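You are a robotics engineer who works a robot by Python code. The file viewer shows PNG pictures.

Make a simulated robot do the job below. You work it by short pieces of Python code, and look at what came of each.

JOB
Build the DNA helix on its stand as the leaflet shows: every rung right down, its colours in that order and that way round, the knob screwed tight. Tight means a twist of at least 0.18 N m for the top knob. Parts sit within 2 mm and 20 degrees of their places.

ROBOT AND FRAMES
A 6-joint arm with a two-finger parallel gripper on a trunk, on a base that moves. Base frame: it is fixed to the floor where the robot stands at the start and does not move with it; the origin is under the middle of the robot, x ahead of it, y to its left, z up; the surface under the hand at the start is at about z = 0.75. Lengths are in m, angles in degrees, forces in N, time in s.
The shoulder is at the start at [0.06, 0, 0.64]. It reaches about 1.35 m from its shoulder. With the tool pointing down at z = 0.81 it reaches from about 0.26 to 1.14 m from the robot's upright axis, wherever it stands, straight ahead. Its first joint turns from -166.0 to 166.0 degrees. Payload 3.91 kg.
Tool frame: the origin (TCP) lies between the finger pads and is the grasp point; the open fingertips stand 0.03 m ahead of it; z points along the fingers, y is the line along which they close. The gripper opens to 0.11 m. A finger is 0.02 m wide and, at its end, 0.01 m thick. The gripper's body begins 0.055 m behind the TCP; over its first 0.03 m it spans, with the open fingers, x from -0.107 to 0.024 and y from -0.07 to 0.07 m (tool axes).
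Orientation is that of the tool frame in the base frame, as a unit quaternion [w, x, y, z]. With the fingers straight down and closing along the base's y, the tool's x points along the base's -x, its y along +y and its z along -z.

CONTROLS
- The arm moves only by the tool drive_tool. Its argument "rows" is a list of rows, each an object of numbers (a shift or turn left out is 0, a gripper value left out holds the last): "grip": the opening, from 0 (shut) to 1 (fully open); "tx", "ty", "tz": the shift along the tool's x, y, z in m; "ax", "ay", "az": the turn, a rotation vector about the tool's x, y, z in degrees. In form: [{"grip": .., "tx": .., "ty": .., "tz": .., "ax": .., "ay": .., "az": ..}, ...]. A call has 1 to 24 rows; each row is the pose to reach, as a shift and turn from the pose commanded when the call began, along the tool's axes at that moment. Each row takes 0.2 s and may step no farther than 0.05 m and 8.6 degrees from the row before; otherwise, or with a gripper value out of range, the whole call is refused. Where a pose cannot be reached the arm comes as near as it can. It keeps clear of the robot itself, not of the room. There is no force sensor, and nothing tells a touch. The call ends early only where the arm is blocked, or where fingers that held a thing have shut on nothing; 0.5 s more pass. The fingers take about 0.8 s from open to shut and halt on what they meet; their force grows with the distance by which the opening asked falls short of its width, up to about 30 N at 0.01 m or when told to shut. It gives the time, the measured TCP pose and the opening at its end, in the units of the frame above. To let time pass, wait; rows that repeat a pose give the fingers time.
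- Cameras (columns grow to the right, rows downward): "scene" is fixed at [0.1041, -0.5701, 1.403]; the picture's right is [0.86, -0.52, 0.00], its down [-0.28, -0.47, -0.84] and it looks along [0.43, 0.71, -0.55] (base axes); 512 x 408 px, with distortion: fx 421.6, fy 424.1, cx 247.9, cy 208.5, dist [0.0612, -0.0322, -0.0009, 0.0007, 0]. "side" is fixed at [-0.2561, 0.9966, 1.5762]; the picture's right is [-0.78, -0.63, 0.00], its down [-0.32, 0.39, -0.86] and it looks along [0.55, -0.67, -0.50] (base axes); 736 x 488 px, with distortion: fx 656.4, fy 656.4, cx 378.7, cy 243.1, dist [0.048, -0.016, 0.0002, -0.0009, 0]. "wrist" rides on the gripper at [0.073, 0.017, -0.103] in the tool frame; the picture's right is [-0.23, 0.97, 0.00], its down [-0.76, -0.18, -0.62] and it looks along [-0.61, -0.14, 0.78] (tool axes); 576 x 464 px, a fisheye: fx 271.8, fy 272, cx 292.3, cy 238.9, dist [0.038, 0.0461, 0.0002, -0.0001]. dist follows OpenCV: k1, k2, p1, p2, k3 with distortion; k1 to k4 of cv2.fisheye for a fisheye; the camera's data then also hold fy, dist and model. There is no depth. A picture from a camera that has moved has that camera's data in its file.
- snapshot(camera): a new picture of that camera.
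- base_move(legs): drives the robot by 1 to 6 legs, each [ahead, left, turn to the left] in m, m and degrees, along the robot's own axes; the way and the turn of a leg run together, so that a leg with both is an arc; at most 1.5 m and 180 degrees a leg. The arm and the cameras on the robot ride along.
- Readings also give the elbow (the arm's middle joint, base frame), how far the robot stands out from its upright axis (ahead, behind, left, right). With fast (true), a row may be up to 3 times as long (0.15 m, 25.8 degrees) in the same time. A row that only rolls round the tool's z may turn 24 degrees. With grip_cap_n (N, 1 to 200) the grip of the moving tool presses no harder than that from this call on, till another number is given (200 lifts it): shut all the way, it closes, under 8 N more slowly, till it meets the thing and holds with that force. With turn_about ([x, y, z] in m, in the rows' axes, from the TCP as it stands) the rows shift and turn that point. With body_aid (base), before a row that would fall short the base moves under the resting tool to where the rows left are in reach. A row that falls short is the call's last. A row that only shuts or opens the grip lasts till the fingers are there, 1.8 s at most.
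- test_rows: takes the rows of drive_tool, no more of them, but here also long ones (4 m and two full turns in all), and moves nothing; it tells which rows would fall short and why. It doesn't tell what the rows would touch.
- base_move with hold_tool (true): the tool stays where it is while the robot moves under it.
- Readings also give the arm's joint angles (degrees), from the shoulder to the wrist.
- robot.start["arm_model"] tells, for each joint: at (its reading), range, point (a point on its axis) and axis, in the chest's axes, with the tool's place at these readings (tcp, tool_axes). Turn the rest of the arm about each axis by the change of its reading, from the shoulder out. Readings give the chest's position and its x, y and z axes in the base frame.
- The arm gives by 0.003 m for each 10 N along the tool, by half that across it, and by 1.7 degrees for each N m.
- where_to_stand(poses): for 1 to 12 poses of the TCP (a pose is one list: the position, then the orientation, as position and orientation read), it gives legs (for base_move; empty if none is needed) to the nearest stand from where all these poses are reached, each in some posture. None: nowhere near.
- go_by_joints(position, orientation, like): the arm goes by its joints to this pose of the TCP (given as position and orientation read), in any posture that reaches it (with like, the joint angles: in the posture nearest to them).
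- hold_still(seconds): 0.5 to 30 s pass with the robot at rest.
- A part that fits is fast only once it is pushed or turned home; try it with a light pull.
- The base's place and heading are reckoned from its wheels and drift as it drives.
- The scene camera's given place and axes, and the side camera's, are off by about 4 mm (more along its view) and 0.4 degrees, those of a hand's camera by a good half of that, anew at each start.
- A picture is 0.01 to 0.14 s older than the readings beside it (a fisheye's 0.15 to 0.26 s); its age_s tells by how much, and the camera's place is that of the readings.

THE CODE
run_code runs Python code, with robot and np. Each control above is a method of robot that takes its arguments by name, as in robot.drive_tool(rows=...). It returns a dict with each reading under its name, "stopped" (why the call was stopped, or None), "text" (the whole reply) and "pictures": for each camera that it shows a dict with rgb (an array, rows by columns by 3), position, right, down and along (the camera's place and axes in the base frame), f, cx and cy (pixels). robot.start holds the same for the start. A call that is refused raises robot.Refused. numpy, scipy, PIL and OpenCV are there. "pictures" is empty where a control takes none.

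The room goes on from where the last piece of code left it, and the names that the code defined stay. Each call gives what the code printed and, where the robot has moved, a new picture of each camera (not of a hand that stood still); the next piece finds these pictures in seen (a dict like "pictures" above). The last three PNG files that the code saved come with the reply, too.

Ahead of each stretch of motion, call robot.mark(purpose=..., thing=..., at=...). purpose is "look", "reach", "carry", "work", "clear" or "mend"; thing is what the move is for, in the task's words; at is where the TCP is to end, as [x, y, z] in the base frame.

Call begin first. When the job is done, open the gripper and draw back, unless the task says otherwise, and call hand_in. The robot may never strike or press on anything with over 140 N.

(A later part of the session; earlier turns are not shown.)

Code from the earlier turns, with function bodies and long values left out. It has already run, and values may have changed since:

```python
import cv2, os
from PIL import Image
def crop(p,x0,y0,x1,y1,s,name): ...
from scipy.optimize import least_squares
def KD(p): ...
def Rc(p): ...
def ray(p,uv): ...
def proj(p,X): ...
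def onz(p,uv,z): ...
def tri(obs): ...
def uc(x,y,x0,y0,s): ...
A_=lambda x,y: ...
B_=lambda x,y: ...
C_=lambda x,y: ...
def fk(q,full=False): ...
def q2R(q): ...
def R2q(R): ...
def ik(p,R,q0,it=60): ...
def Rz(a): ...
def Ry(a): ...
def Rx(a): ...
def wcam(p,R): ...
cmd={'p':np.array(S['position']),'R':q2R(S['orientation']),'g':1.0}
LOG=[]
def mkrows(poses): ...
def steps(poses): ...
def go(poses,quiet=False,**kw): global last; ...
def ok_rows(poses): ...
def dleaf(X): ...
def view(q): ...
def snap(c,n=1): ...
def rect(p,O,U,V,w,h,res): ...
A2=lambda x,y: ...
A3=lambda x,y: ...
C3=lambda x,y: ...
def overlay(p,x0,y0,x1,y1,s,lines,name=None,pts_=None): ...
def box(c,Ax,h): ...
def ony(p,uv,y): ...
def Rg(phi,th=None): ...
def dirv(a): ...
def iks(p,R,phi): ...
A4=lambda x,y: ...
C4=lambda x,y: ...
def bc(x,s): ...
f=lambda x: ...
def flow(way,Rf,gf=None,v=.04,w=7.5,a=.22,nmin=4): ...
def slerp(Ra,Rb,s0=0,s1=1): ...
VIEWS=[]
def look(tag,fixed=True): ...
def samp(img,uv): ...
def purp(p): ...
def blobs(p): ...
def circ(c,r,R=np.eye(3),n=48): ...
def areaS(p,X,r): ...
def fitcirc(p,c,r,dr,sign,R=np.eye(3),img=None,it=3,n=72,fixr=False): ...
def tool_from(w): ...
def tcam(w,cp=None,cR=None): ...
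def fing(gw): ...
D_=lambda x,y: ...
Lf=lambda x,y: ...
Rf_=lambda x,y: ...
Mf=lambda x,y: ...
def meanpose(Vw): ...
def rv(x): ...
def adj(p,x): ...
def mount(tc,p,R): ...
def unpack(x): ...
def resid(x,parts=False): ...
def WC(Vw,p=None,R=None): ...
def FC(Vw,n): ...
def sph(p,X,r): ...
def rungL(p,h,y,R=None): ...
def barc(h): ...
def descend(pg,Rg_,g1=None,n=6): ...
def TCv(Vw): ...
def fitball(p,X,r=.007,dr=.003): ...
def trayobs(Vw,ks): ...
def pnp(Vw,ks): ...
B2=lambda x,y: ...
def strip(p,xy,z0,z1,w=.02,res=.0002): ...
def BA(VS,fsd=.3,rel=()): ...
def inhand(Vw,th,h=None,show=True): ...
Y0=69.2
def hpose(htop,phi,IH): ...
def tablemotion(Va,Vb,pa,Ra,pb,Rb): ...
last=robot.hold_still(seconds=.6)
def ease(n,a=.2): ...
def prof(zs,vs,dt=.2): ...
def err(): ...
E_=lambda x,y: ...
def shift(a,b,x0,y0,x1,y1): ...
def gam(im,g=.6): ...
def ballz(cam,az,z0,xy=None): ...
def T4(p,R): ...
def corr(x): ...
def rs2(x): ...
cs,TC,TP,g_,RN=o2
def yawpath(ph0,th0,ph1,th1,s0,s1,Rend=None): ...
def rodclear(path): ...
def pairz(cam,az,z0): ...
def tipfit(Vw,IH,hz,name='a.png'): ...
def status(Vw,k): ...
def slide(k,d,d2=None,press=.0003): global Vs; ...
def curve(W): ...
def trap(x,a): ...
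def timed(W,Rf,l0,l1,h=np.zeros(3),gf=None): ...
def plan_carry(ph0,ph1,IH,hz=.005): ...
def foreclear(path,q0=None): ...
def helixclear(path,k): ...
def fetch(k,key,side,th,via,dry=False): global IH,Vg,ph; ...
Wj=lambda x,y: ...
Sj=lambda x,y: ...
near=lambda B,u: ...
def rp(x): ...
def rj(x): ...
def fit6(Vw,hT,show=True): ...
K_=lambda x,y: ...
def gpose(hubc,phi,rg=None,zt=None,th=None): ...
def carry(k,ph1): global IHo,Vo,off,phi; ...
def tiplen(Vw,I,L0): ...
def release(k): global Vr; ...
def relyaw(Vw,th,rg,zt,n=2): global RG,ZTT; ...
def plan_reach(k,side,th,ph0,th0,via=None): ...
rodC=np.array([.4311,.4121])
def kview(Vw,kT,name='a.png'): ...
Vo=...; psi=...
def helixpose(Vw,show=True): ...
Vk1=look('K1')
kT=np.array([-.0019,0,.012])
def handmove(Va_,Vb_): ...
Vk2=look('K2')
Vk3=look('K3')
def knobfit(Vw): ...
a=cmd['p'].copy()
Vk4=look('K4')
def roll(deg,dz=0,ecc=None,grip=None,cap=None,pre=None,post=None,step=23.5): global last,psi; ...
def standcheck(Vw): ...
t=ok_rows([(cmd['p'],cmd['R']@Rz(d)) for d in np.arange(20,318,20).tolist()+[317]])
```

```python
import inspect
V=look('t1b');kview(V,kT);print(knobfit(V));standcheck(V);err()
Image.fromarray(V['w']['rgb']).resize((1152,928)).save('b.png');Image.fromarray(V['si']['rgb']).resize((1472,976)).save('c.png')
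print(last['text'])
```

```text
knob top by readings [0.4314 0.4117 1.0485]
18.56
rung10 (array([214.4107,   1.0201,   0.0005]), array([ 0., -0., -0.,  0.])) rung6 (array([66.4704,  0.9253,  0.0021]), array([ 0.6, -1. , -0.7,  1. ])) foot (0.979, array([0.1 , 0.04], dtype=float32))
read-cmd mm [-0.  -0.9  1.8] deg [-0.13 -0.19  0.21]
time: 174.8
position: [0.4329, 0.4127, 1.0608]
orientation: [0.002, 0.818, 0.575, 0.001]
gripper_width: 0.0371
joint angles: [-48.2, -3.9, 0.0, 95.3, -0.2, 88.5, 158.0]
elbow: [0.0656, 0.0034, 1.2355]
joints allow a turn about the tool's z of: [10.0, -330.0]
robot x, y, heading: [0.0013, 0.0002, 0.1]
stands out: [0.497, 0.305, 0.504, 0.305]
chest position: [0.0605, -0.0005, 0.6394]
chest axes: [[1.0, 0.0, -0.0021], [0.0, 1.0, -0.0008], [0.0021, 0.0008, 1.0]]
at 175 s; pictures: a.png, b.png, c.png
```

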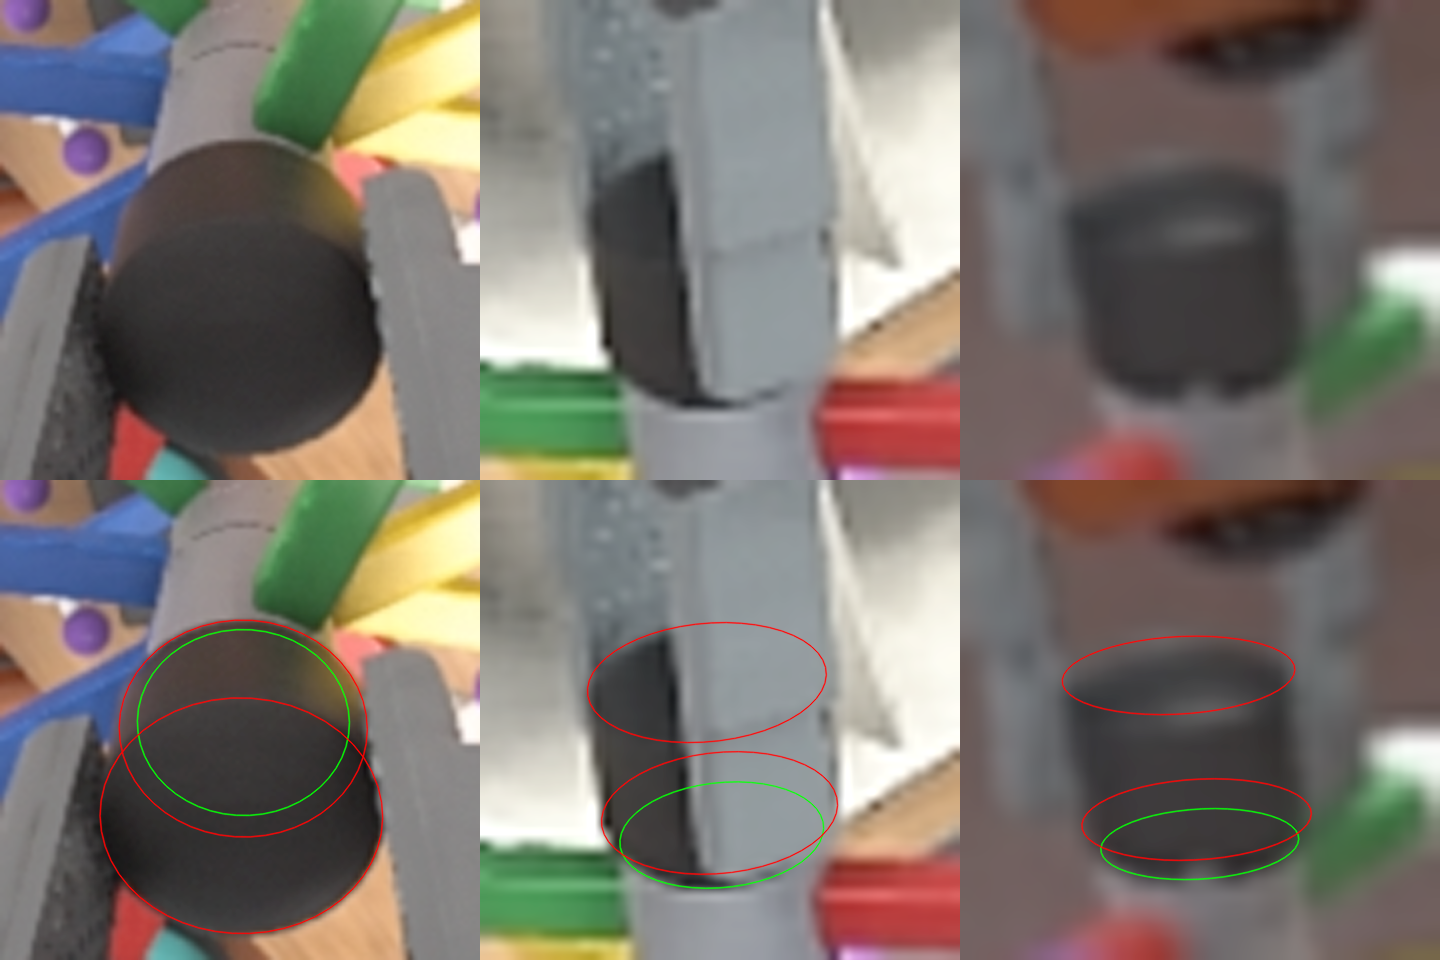

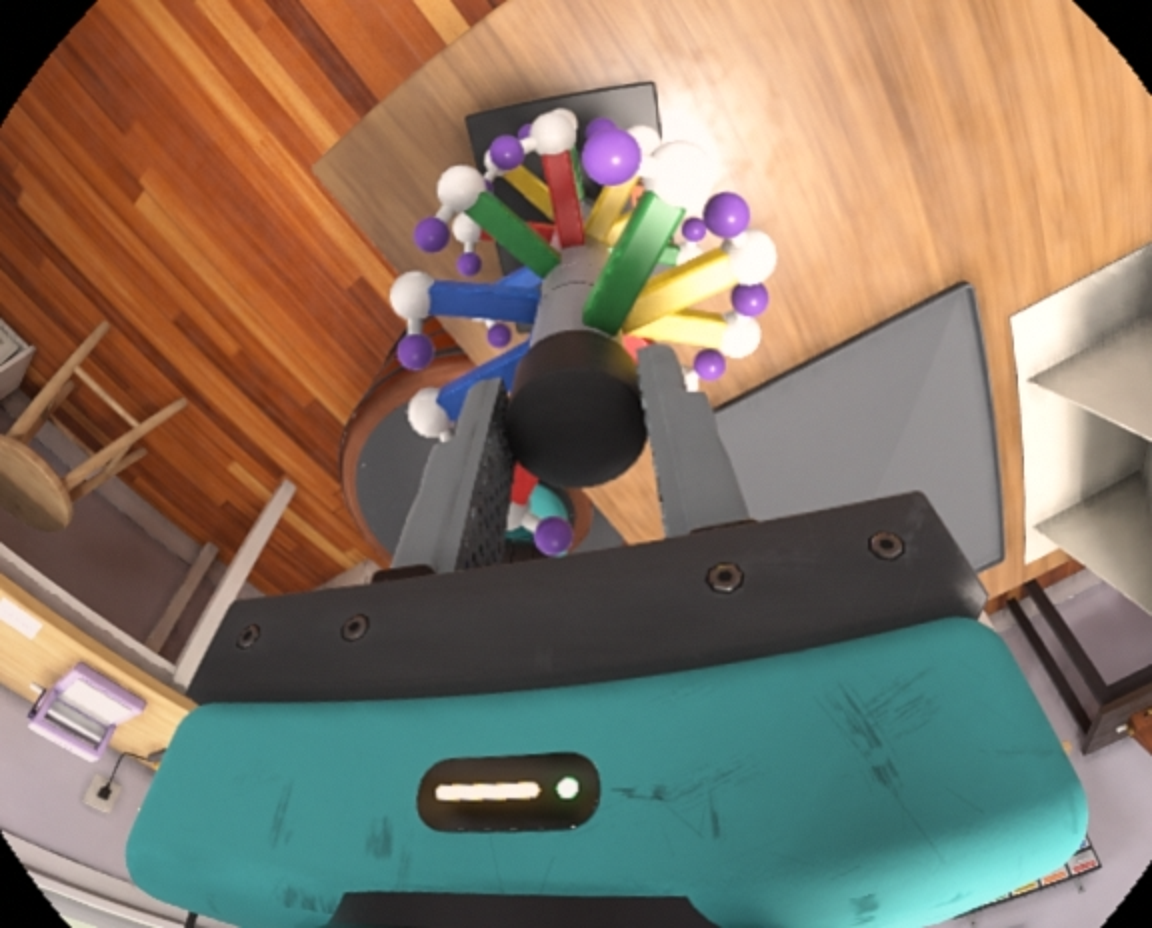

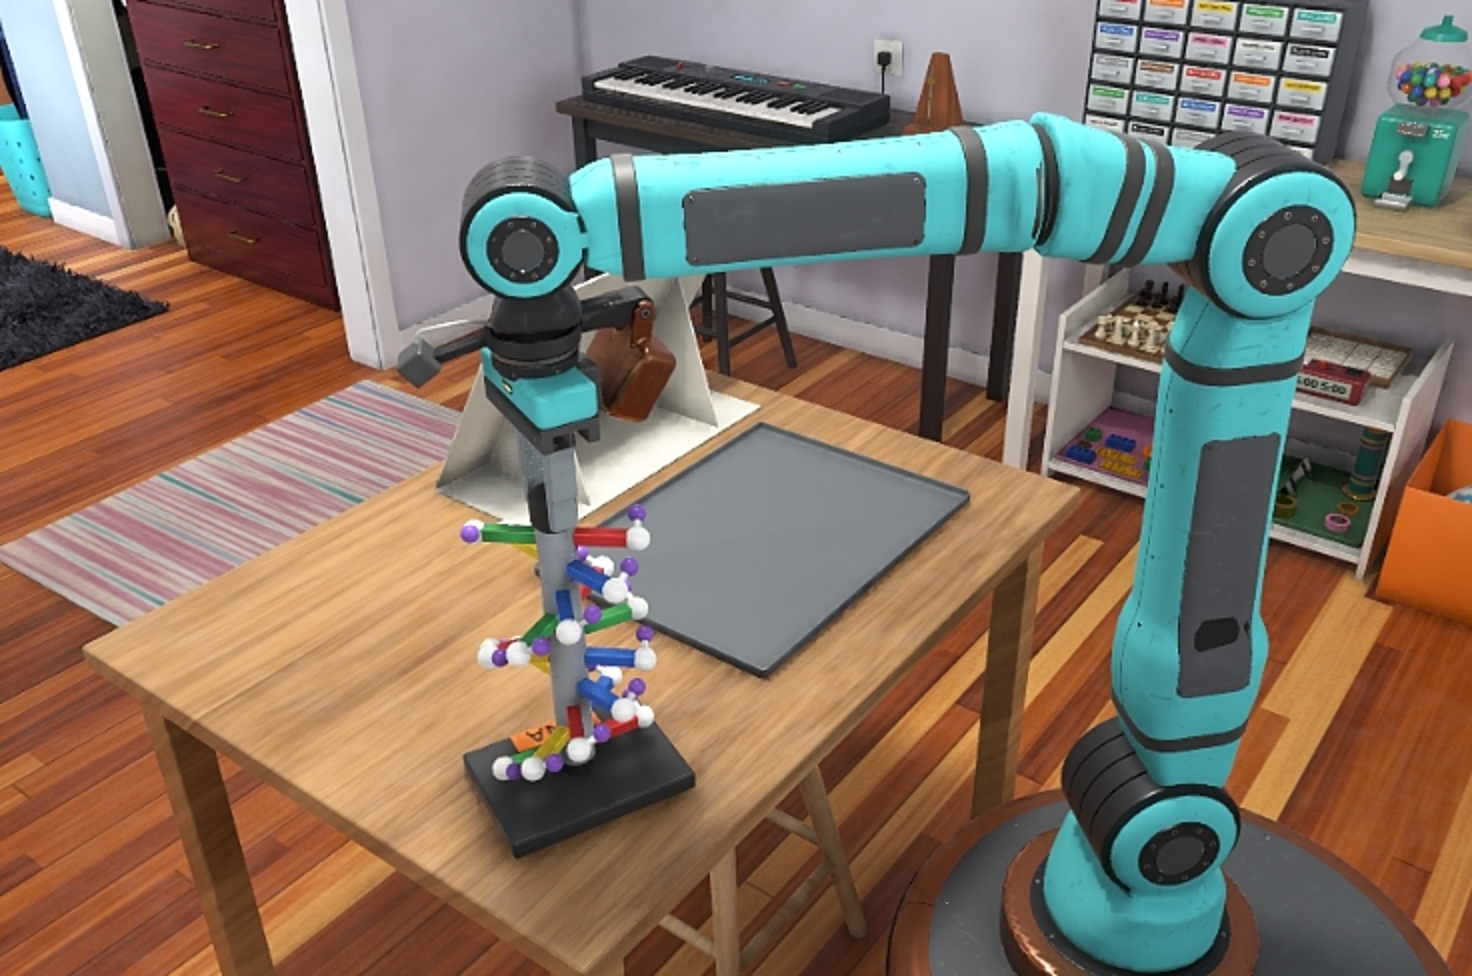

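```python
print(helixpose(V))
print([ (v['tag']) for v in VIEWS[-10:]])
for v in VIEWS[-6:]:
    try:print(v['tag'],helixpose(v))
    except Exception as e:print(e)
```

```text
from helix: n 5 tool-cmd [ 0.13 -1.5   0.36  0.05  0.09  2.22]
[ 0.1336 -1.4992  0.3621  0.0483  0.0932  2.2247]
['seat10c', 'rel10', 'gripK', 'overK', 'K1', 'K2', 'K3', 'K4', 'T1', 't1b']
from helix: n 4 tool-cmd [-0.74 -0.39 -0.77  0.03 -0.02  0.26]
K1 [-0.7398 -0.3868 -0.7713  0.0283 -0.0242  0.2605]
from helix: n 4 tool-cmd [-0.47 -0.56 -0.23  0.02 -0.05  0.38]
K2 [-0.4717 -0.5631 -0.2299  0.0203 -0.0478  0.3837]
from helix: n 4 tool-cmd [-0.26 -0.81 -0.33  0.01 -0.06  0.42]
K3 [-0.2571 -0.8127 -0.329   0.0145 -0.0592  0.415 ]
from helix: n 4 tool-cmd [-0.2  -0.97  0.24  0.01 -0.06  0.42]
K4 [-0.2012 -0.9673  0.2368  0.0082 -0.063   0.4181]
from helix: n 7 tool-cmd [ 0.43 -1.32  0.72  0.15  0.14  2.53]
T1 [ 0.4292 -1.324   0.7179  0.1521  0.1392  2.5325]
from helix: n 5 tool-cmd [ 0.13 -1.5   0.36  0.05  0.09  2.22]
t1b [ 0.1336 -1.4992  0.3621  0.0483  0.0932  2.2247]
at 175 s; pictures: none, as the robot has not moved
```

```python
def wavg(n=6):
    return snap('wrist',n)['rgb']
def dpose(Ia,Ib,p,R,show=True):
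    """small motion of the tool (mm, deg; base axes) between two wrist pictures, from table and floor texture"""
    a,b=[cv2.cvtColor(i,cv2.COLOR_RGB2GRAY) for i in(Ia,Ib)]
    m=np.zeros(a.shape,np.uint8);cv2.circle(m,(292,239),300,255,-1)
    cv2.fillPoly(m,[np.array([[50,464],[55,380],[110,290],[185,275],[225,180],[345,160],[385,250],[470,235],[576,380],[576,464]])],0)
    c=mount(TC,p,R)
    H=np.vstack([proj(c,circ(np.r_[rodC,z],r)) for z,r in((.76,.12),(.9,.09),(1.02,.09))]);cv2.fillConvexPoly(m,cv2.convexHull(H.astype(np.int32)),0)
    P=cv2.goodFeaturesToTrack(a,400,.004,7,mask=m,blockSize=7)
    Q,st,_=cv2.calcOpticalFlowPyrLK(a,b,P,None,winSize=(17,17),maxLevel=2,criteria=(3,50,.001));ok=st[:,0]>0;P=P[ok,0].astype(float);Q=Q[ok,0].astype(float)
    d=ray(c,P);o=np.array(c['position']);dz=np.minimum(d[:,2],-.25)
    Xt=o+d*((.75-o[2])/dz)[:,None];Xf=o+d*((0-o[2])/dz)[:,None]
    ont=np.array([cv2.pointPolygonTest(TABP,(float(x[0]),float(x[1])),True)>-.01 for x in Xt]);X=np.where(ont[:,None],Xt,Xf)
    f=lambda x:np.r_[((proj(mount(TC,p+x[:3]/1e3,rv(x[3:])@R),X)-Q)/.1).ravel(),x/[3,3,3,1,1,5]]
    s=least_squares(f,np.zeros(6),loss='soft_l1')
    if show:print('hand moved mm',s.x[:3].round(2),'deg',s.x[3:].round(3),'n',len(P),ont.sum(),'res px',round(.1*np.median(np.abs(s.fun)),3))
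    return s.x
s=FC(V,'si')
TABP=np.array([onz(s,np.array(u)/2,.75)[:2] for u in[(84,648),(540,944),(1078,488),(640,350)]],np.float32);print(TABP)
I0=wavg();I1=wavg();dpose(I0,I1,cmd['p'],cmd['R'])
```

```text
[[ 0.9626  0.5893]
 [ 0.3228  0.5582]
 [ 0.3235 -0.3348]
 [ 1.0286 -0.296 ]]
hand moved mm [-0.02  0.16  0.13] deg [-0.005 -0.003  0.002] n 172 60 res px 0.038
at 175 s; pictures: none, as the robot has not moved
```

```python
robot.mark(purpose='work',thing='the knob',at=[0.4312,0.4122,1.059])
go([(cmd['p'],cmd['R'],.47)])
import time
Vo1=look('O1');Vo1=look('O1');I2=wavg();dpose(I1,I2,cmd['p'],cmd['R']);print(knobfit(Vo1));err();standcheck(Vo1);kview(Vo1,kT)
```

```text
t 175.4 pos [0.4322, 0.4166, 1.058] err mm [ 0.2  2.1 -0.7] deg [-0.19 -0.13  0.21] w 0.0519 q [-48.3, -3.8, 0.0, 95.5, -0.2, 88.3, 158.1]
hand moved mm [-1.02  1.35 -2.28] deg [-0.161  0.058 -2.433] n 170 57 res px 0.233
21.87
read-cmd mm [ 0.4  0.7 -0.8] deg [-0.17 -0.13  0.19]
rung10 (array([214.0854,   1.0204,   0.0005]), array([ 0., -0., -0.,  0.])) rung6 (array([66.5408,  0.9253,  0.002 ]), array([ 0.6, -0.9, -0.7,  1. ])) foot (0.981, array([0.11, 0.02], dtype=float32))
knob top by readings [0.4318 0.4134 1.0459]
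at 175 s; pictures: scene, wrist, side, a.png
```

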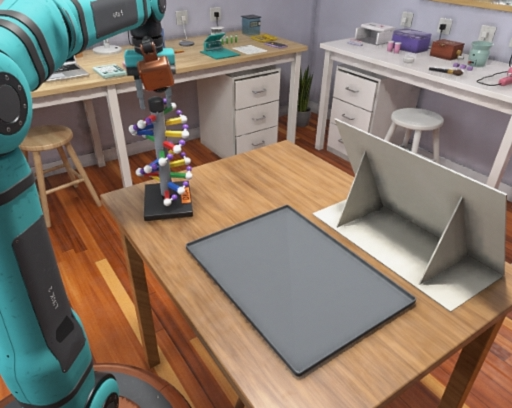

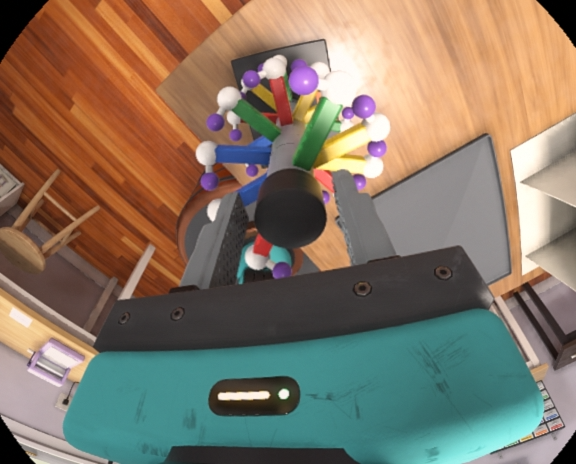

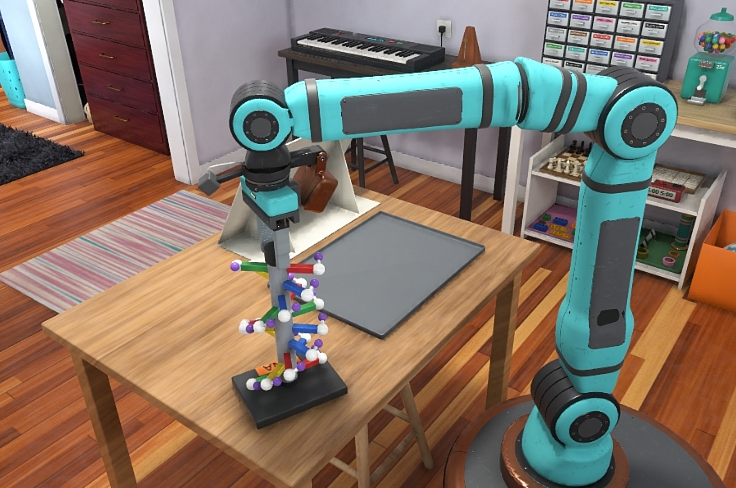

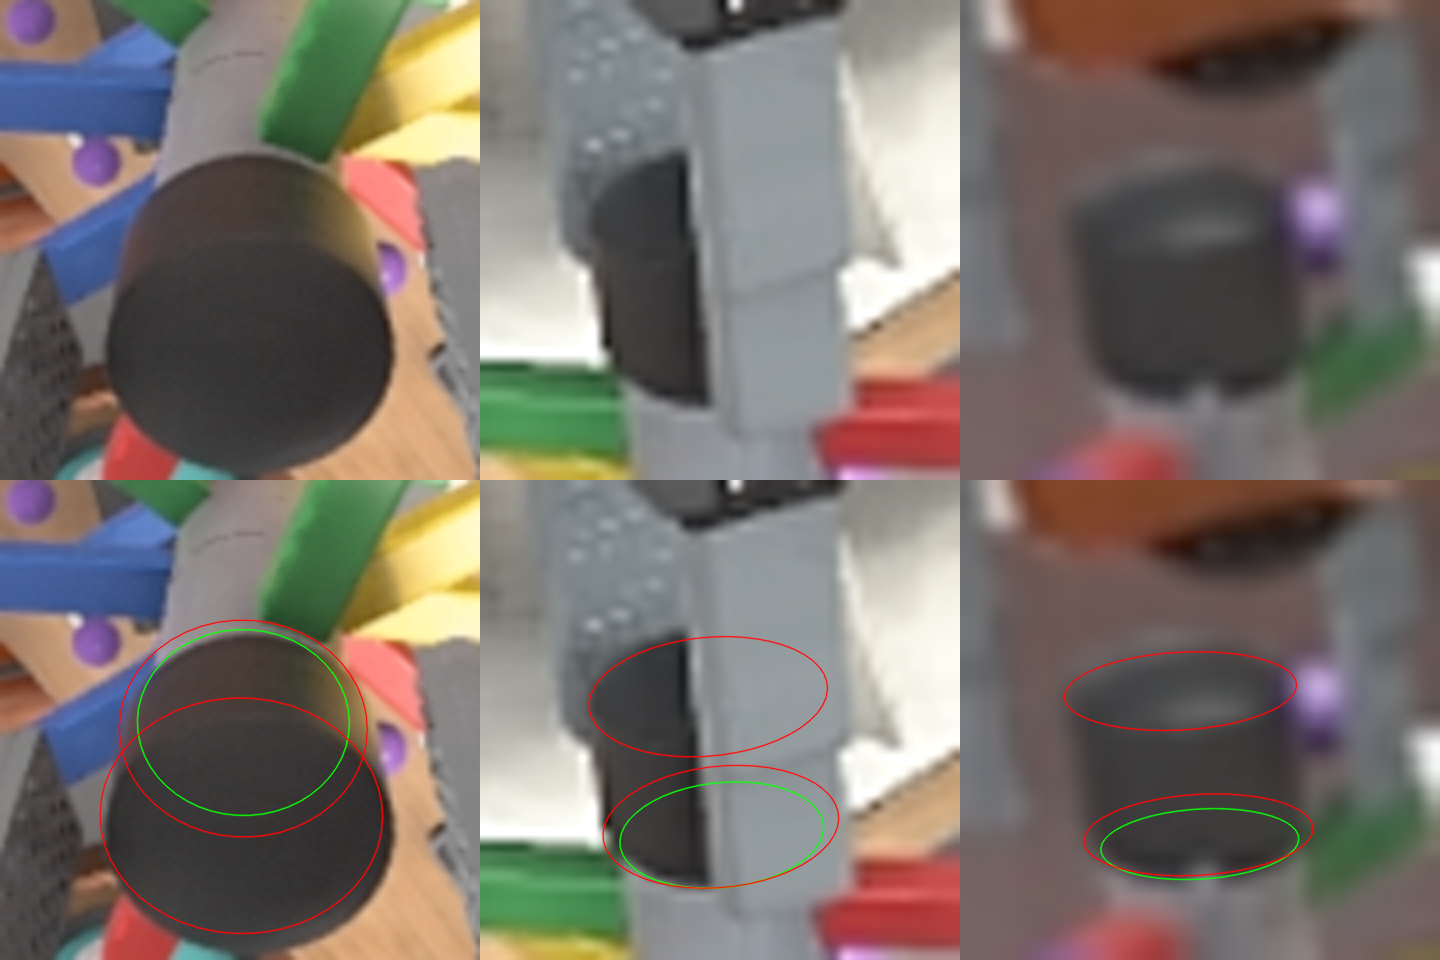

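```python
def knobpos(Vw,img=None,k0=None,show=True,r0=.0185):
    c=TCv(Vw)
    I=(c['rgb'] if img is None else img).astype(float).max(2);k=np.array(kT if k0 is None else k0,float)
    for it in range(3):
        E=[]
        for dz,angs in((0,np.arange(100,261,4)),(.024,np.arange(-50,70,4))):
            for t in np.radians(angs):
                rr=np.linspace(r0-.0035,r0+.0035,71) if it==0 else np.linspace(r0-.002,r0+.002,41);U=proj(c,k+[0,0,dz]+np.outer(rr,[np.cos(t),np.sin(t),0]));v=samp(I,U)
                G=np.gradient(v)
                if v[-5:].mean()-v[:5].mean()<35:continue
                W=np.clip(G-.6*G.max(),0,None);E.append((dz,*(W@U/W.sum())))
        E=np.array(E);D=ray(c,E[:,1:]);o=np.array(c['position'])
        def f(x):
            X=o+D*((x[2]+E[:,0]-o[2])/D[:,2])[:,None];return (np.linalg.norm(X[:,:2]-x[:2],axis=1)-r0)/.0002
        s=least_squares(f,k,loss='soft_l1',x_scale=1e-3);k=s.x
    if show:print('knob top in tool mm',(k*1e3).round(2),'n',len(E),'res',round(.2*np.median(np.abs(s.fun)),3))
    return k
k1=knobpos(Vo1,I2);k0=knobpos(V,I1);knobpos(Vk4)
print('axis in cmd frame',cmd['p']+cmd['R']@k1, 'rel', cmd['p']+cmd['R']@(k1-k0+kT))
print(shift(Vk4['si'],Vo1['si'],262,240,270,266), shift(V['sc'],Vo1['sc'],150,96,161,113))
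Image.fromarray(np.vstack([np.hstack([gam(overlay(FC(v,k),*b,[]),.7) for v in(Vk4,V,Vo1)]) for k,b in(('si',(253,226,301,274,10)),('sc',(141,86,173,118,15)))])).save('a.png')
```

```text
knob top in tool mm [-2.48  1.03  8.02] n 63 res 0.054
knob top in tool mm [-1.3   0.08 10.79] n 55 res 0.066
knob top in tool mm [-1.16  0.06 10.59] n 66 res 0.095
axis in cmd frame [0.4322 0.4118 1.0507] rel [0.4319 0.4113 1.0495]
(0.858, array([ 1.92, -0.55], dtype=float32)) (0.968, array([0.12, 0.09], dtype=float32))
at 175 s; pictures: a.png
```

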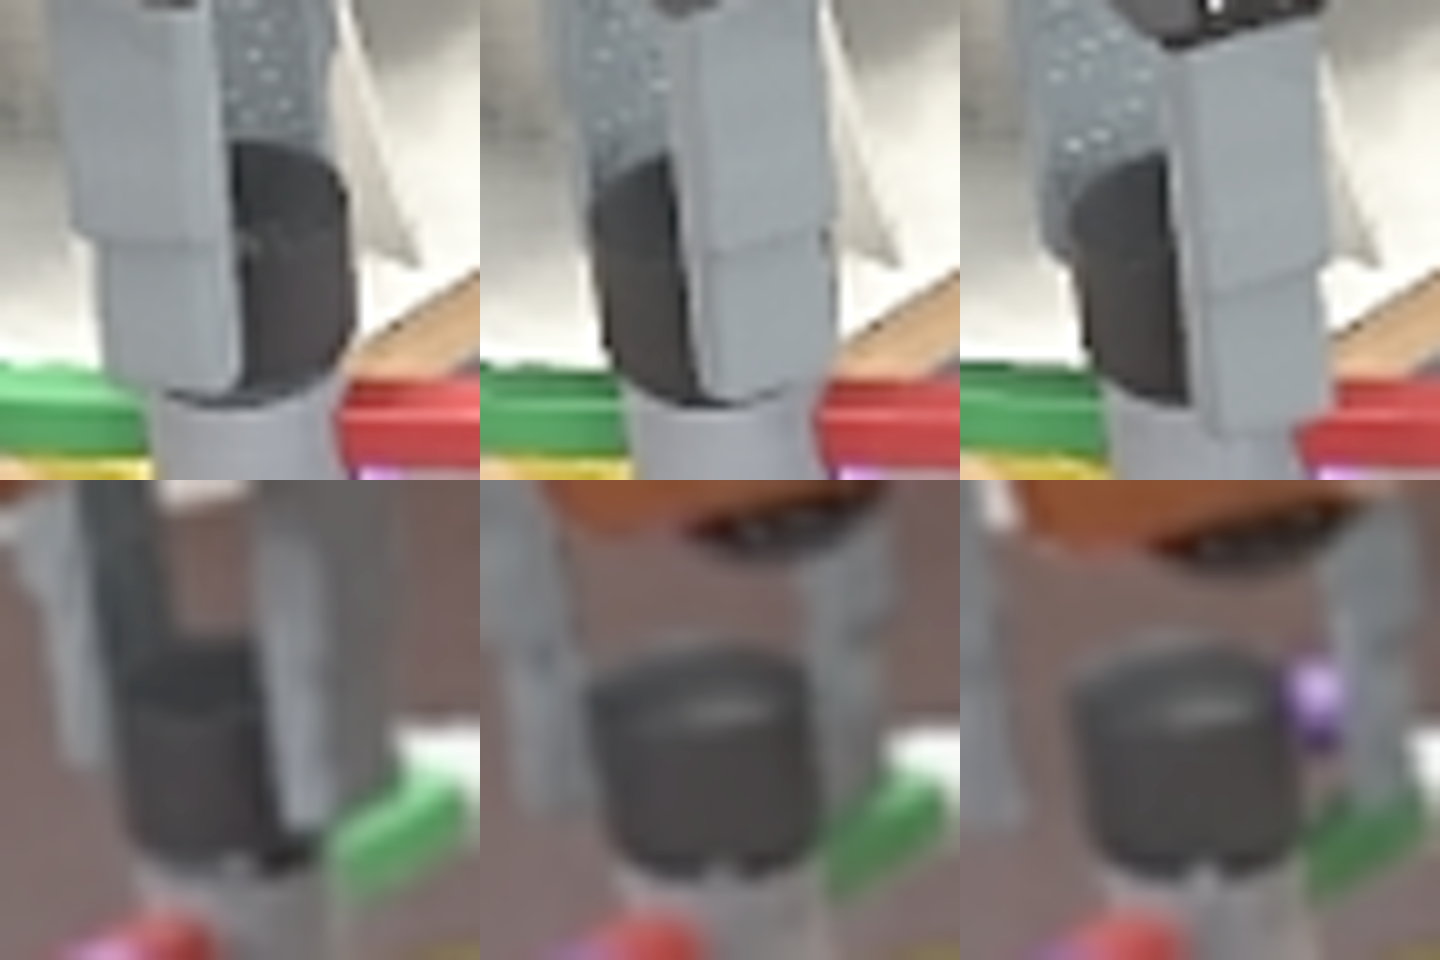

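```python
def rollto(deg,p,grip=None,step=23.5):
    global last,psi
    n=2
    while np.abs(np.diff(np.r_[0,ease(n,.12)])).max()*abs(deg)>step:n+=1
    t=cmd['R'].T@(np.array(p)-cmd['p']);rows=[dict(az=float(deg*u),tx=float(t[0]*min(1,3*u)),ty=float(t[1]*min(1,3*u)),tz=float(t[2]*min(1,3*u))) for u in ease(n,.12)]
    r=robot.drive_tool(rows=rows);last=r;LOG.append(r)
    if r['stopped']:
        print('STOPPED',r['text']);cmd['p']=np.array(r['position']);cmd['R']=q2R(r['orientation']);return r
    cmd['R']=cmd['R']@Rz(deg);cmd['p']=np.array(p,float);psi-=deg
    print('t',r['time'],'pos',r['position'],'w',r['gripper_width'],'q',r['joint angles']);return r
KA=np.array([.4318,.4115,1.0597])
robot.mark(purpose='work',thing='the knob',at=[.4318,.4115,1.058])
r=rollto(-315,KA)
if not r['stopped']:
    Vb2=look('B2');kb=knobpos(Vb2,wavg(),[0,0,.009]);err()
```

```text
t 179.4 pos [0.432, 0.4123, 1.0596] w 0.0519 q [-48.0, -4.1, 0.0, 95.7, 0.1, 88.3, -157.0]
knob top in tool mm [ 0.46 -0.27  9.68] n 70 res 0.083
read-cmd mm [0.1 0.3 0.1] deg [0.15 0.04 0.02]
at 179 s; pictures: scene, wrist, side
```

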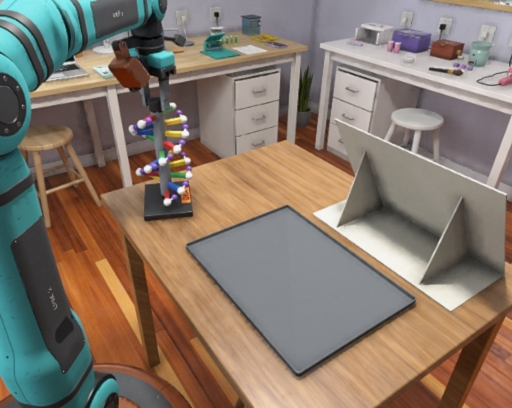

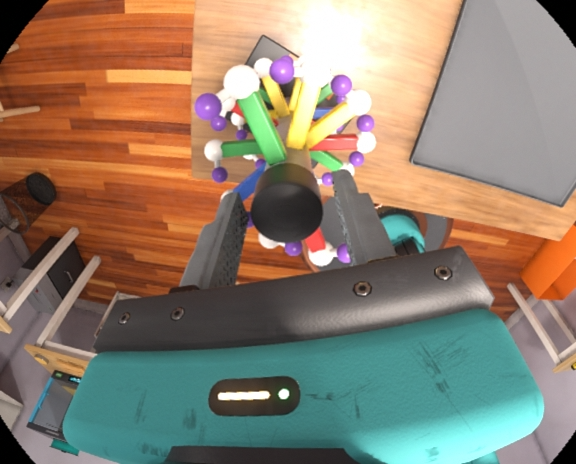

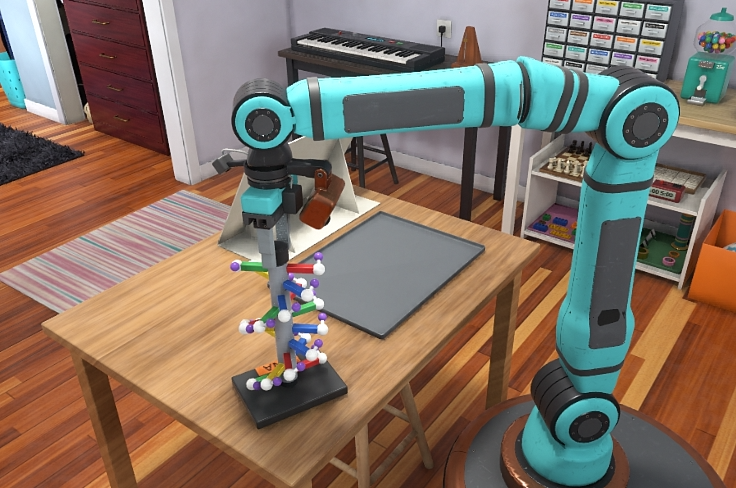

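```python
r=roll(160,dz=.0022,pre=0.,cap=4.5);cmd['g']=0.
Vt2=look('T2');k2=knobpos(Vt2,wavg(),kb);err();kT=np.array([0,0,.012+k2[2]-.0107]);kview(Vt2,kT);standcheck(Vt2);print(cmd['p'],shift(Vo1['sc'],Vt2['sc'],150,96,161,113))
```

```text
t 182.8 pos [0.4319, 0.4128, 1.0583] w 0.0372 q [-48.0, -4.1, 0.0, 95.7, 0.0, 88.0, 2.9]
knob top in tool mm [1.06 0.05 9.7 ] n 71 res 0.077
read-cmd mm [-0.1  0.9  1.1] deg [ 0.28 -0.17  0.23]
knob top by readings [0.4317 0.4125 1.0476]
rung10 (array([214.4019,   1.0205,   0.0003]), array([ 0.1, -0. , -0.1,  0. ])) rung6 (array([66.4877,  0.9252,  0.0021]), array([ 0.6, -1. , -0.7,  1. ])) foot (0.991, array([-0.01,  0.01], dtype=float32))
[0.4318 0.4115 1.0575] (0.457, array([-0.29, -0.22], dtype=float32))
at 183 s; pictures: scene, wrist, side, a.png
```

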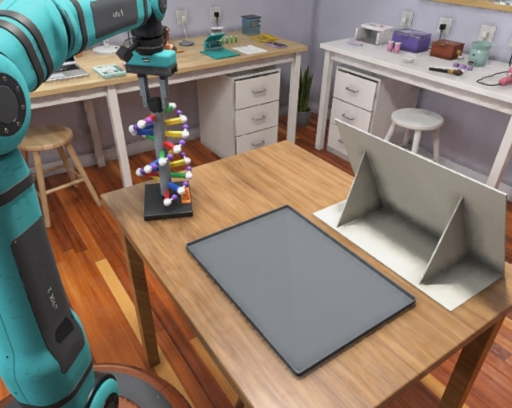

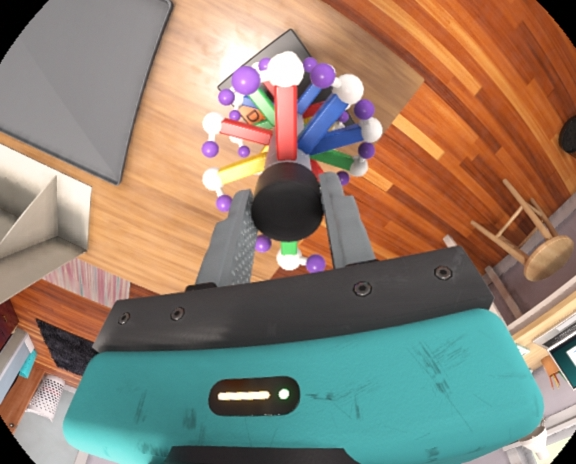

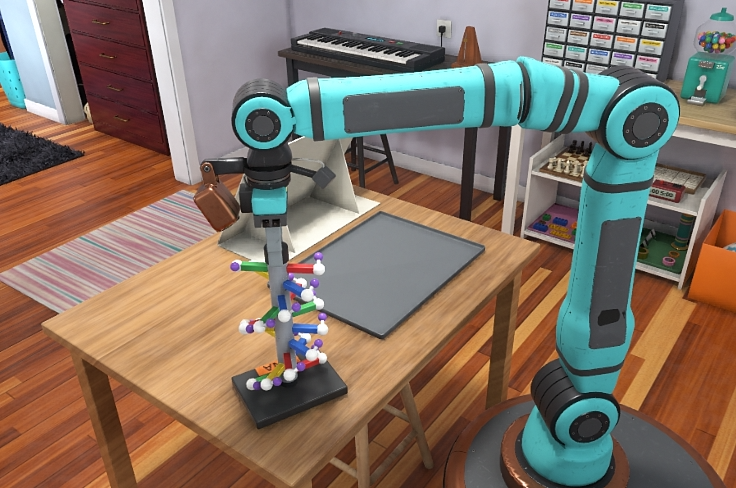

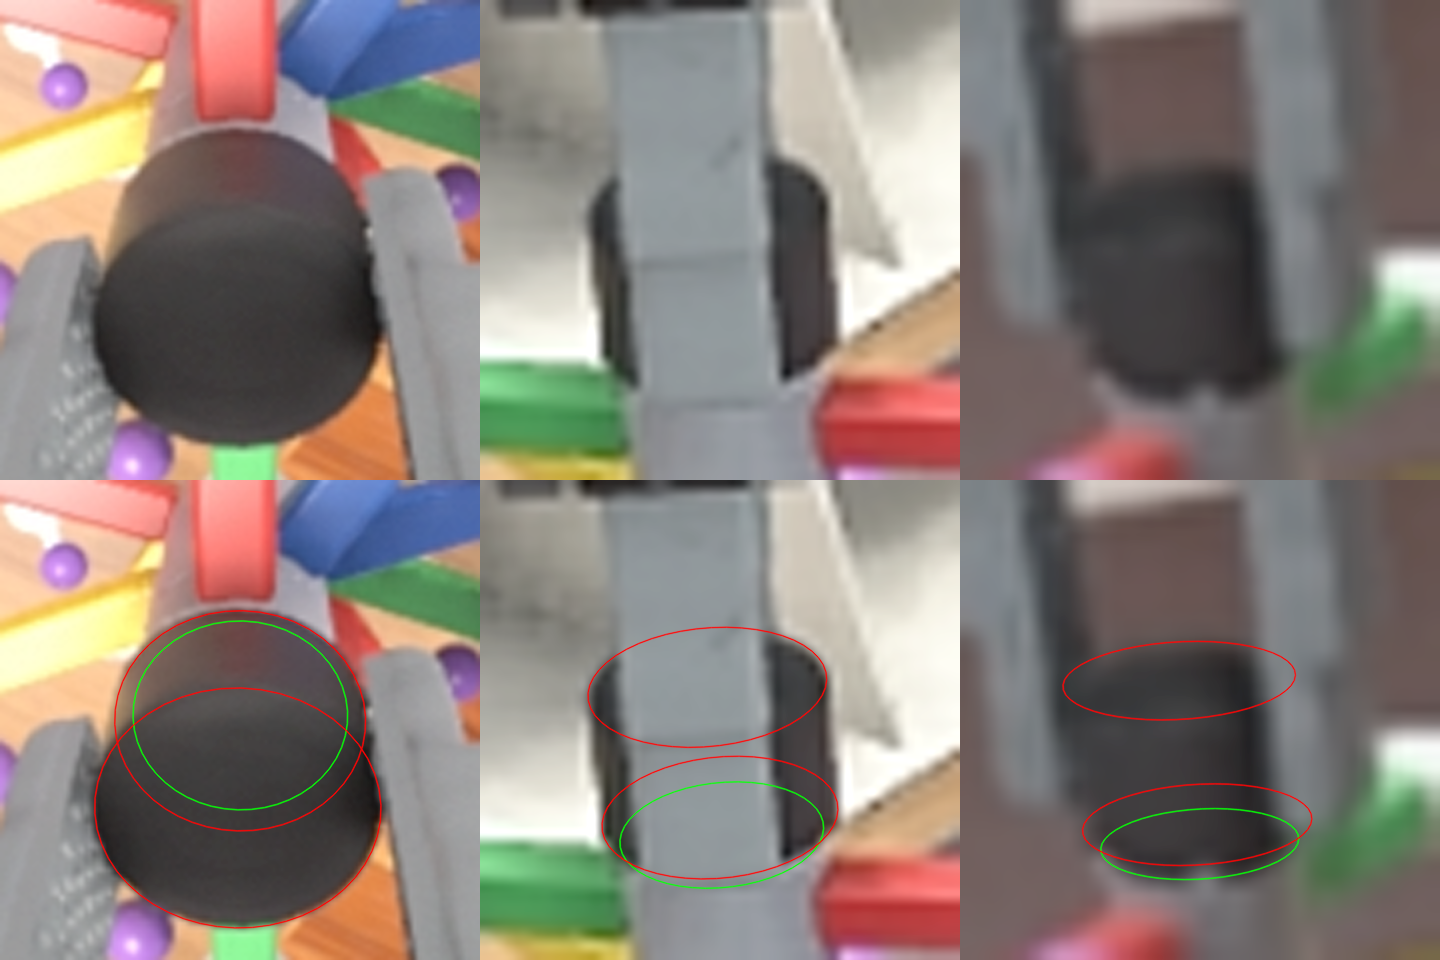

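```python
r=roll(156,dz=.0009)
Vt3=look('T3');k3=knobpos(Vt3,wavg(),kb);err();kT=np.array([0,0,.012+k3[2]-.0107]);kview(Vt3,kT);standcheck(Vt3);print(cmd['p'],shift(V['sc'],Vt3['sc'],150,94,161,106))
Image.fromarray(np.vstack([np.hstack([gam(overlay(FC(v,k),*b,[]),.7) for v in(Vk4,V,Vt3)]) for k,b in(('si',(253,226,301,274,10)),('sc',(141,86,173,118,15)))])).save('b.png')
```

```text
t 185.0 pos [0.4317, 0.4122, 1.0583] w 0.0372 q [-48.0, -4.2, 0.0, 95.9, -0.1, 87.9, 159.0]
knob top in tool mm [1.09 0.05 9.4 ] n 54 res 0.079
read-cmd mm [0.  0.2 1.5] deg [ 0.23 -0.37 -0.  ]
knob top by readings [0.4319 0.4118 1.0474]
rung10 (array([214.1512,   1.0203,   0.0004]), array([ 0.1, -0. , -0. ,  0. ])) rung6 (array([66.5527,  0.9253,  0.0021]), array([ 0.6, -0.9, -0.7,  0.9])) foot (0.975, array([0.11, 0.02], dtype=float32))
[0.4318 0.4115 1.0566] (0.922, array([-0.22,  0.46], dtype=float32))
at 185 s; pictures: scene, wrist, side, a.png, b.png
```

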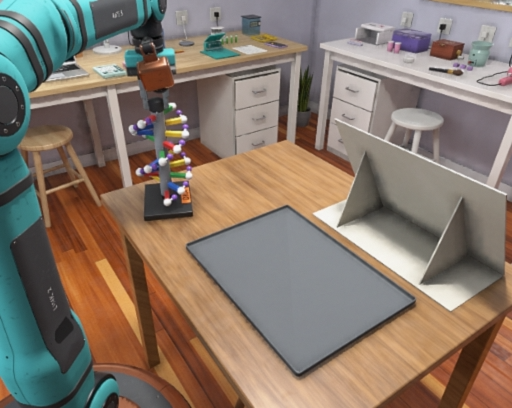

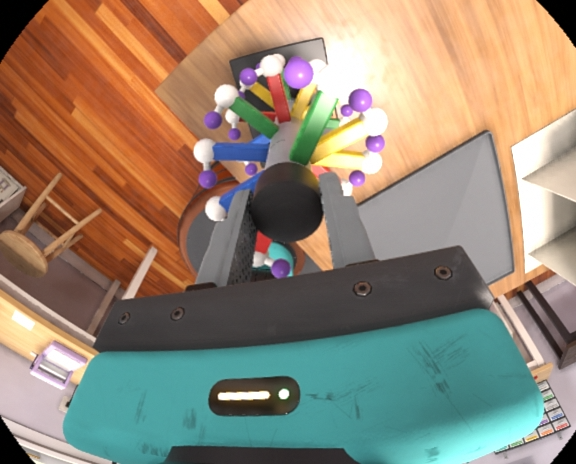

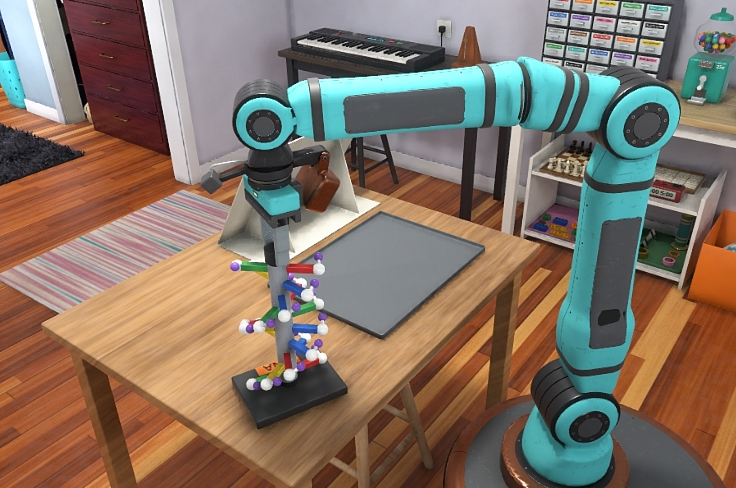

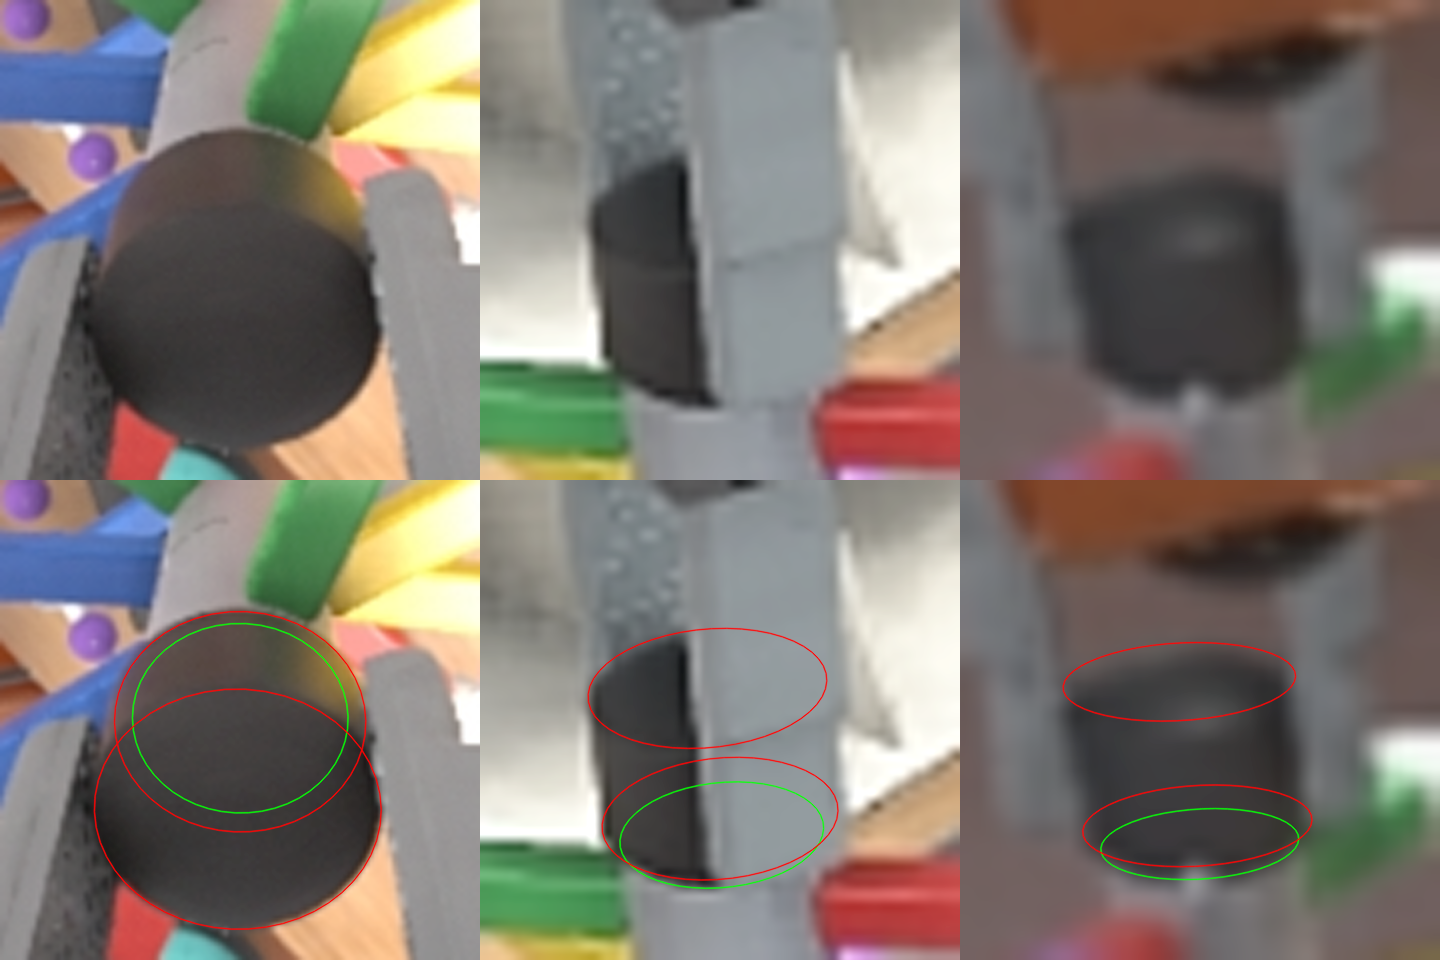

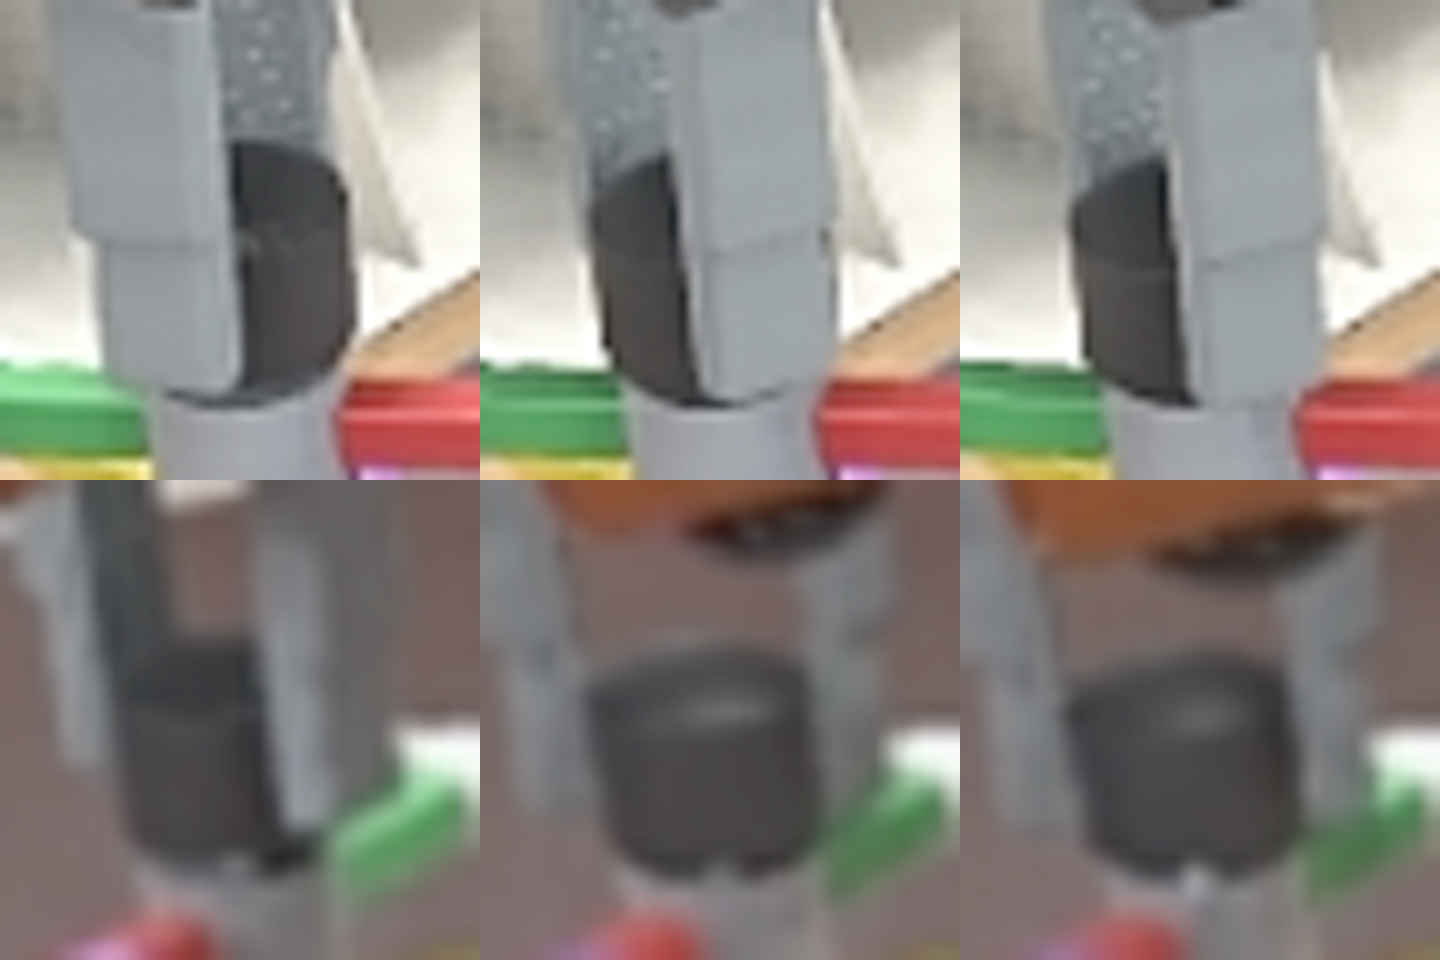

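```python
robot.mark(purpose='work',thing='the knob',at=[.4318,.4115,1.056])
r=roll(-316,dz=-.0016,pre=.45)
if not r['stopped']:
    Vb3=look('B3');kb=knobpos(Vb3,wavg(),[0,0,.009]);err();print(cmd['p'],shift(Vb2['sc'],Vb3['sc'],150,94,158,106))
    if np.hypot(*kb[:2])<.002:
        r=roll(160,dz=.0021,pre=0.,cap=4.5);cmd['g']=0.
        Vt4=look('T4');k4=knobpos(Vt4,wavg(),kb);err();kT=np.array([0,0,.012+k4[2]-.0107]);kview(Vt4,kT);standcheck(Vt4);print(cmd['p'],shift(Vt2['sc'],Vt4['sc'],150,94,161,106));handmove(Vt2,Vt4)
        Image.fromarray(np.vstack([np.hstack([gam(overlay(FC(v,k),*b,[]),.7) for v in(Vb3,Vt2,Vt4)]) for k,b in(('si',(253,226,301,274,10)),('sc',(141,86,173,118,15)))])).save('b.png')
```

```text
t 189.2 pos [0.4309, 0.412, 1.0584] w 0.0496 q [-48.0, -4.1, 0.0, 95.7, 0.1, 88.2, -157.1]
knob top in tool mm [1.4  0.19 8.58] n 70 res 0.085
read-cmd mm [-0.5  0.8  0.3] deg [0.06 0.02 0.06]
Traceback (most recent call last):
  File "code90", line 4, in <module>
    Vb3=look('B3');kb=knobpos(Vb3,wavg(),[0,0,.009]);err();print(cmd['p'],shift(Vb2['sc'],Vb3['sc'],150,94,158,106))
                                                                          ~~~~~^^^^^^^^^^^^^^^^^^^^^^^^^^^^^^^^^^^^
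  File "code26", line 11, in shift
    cc,M=cv2.findTransformECC(A,B,np.eye(2,3,dtype=np.float32),cv2.MOTION_TRANSLATION,(3,60,1e-5),None,1);return round(cc,3),M[:,2].round(2)
         ~~~~~~~~~~~~~~~~~~~~^^^^^^^^^^^^^^^^^^^^^^^^^^^^^^^^^^^^^^^^^^^^^^^^^^^^^^^^^^^^^^^^^^^^^^^^^^^^
cv2.error: OpenCV(4.12.0) /io/opencv/modules/video/src/ecc.cpp:574: error: (-7:Iterations do not converge) NaN encountered. in function 'findTransformECC'
at 189 s; pictures: scene, wrist, side
```

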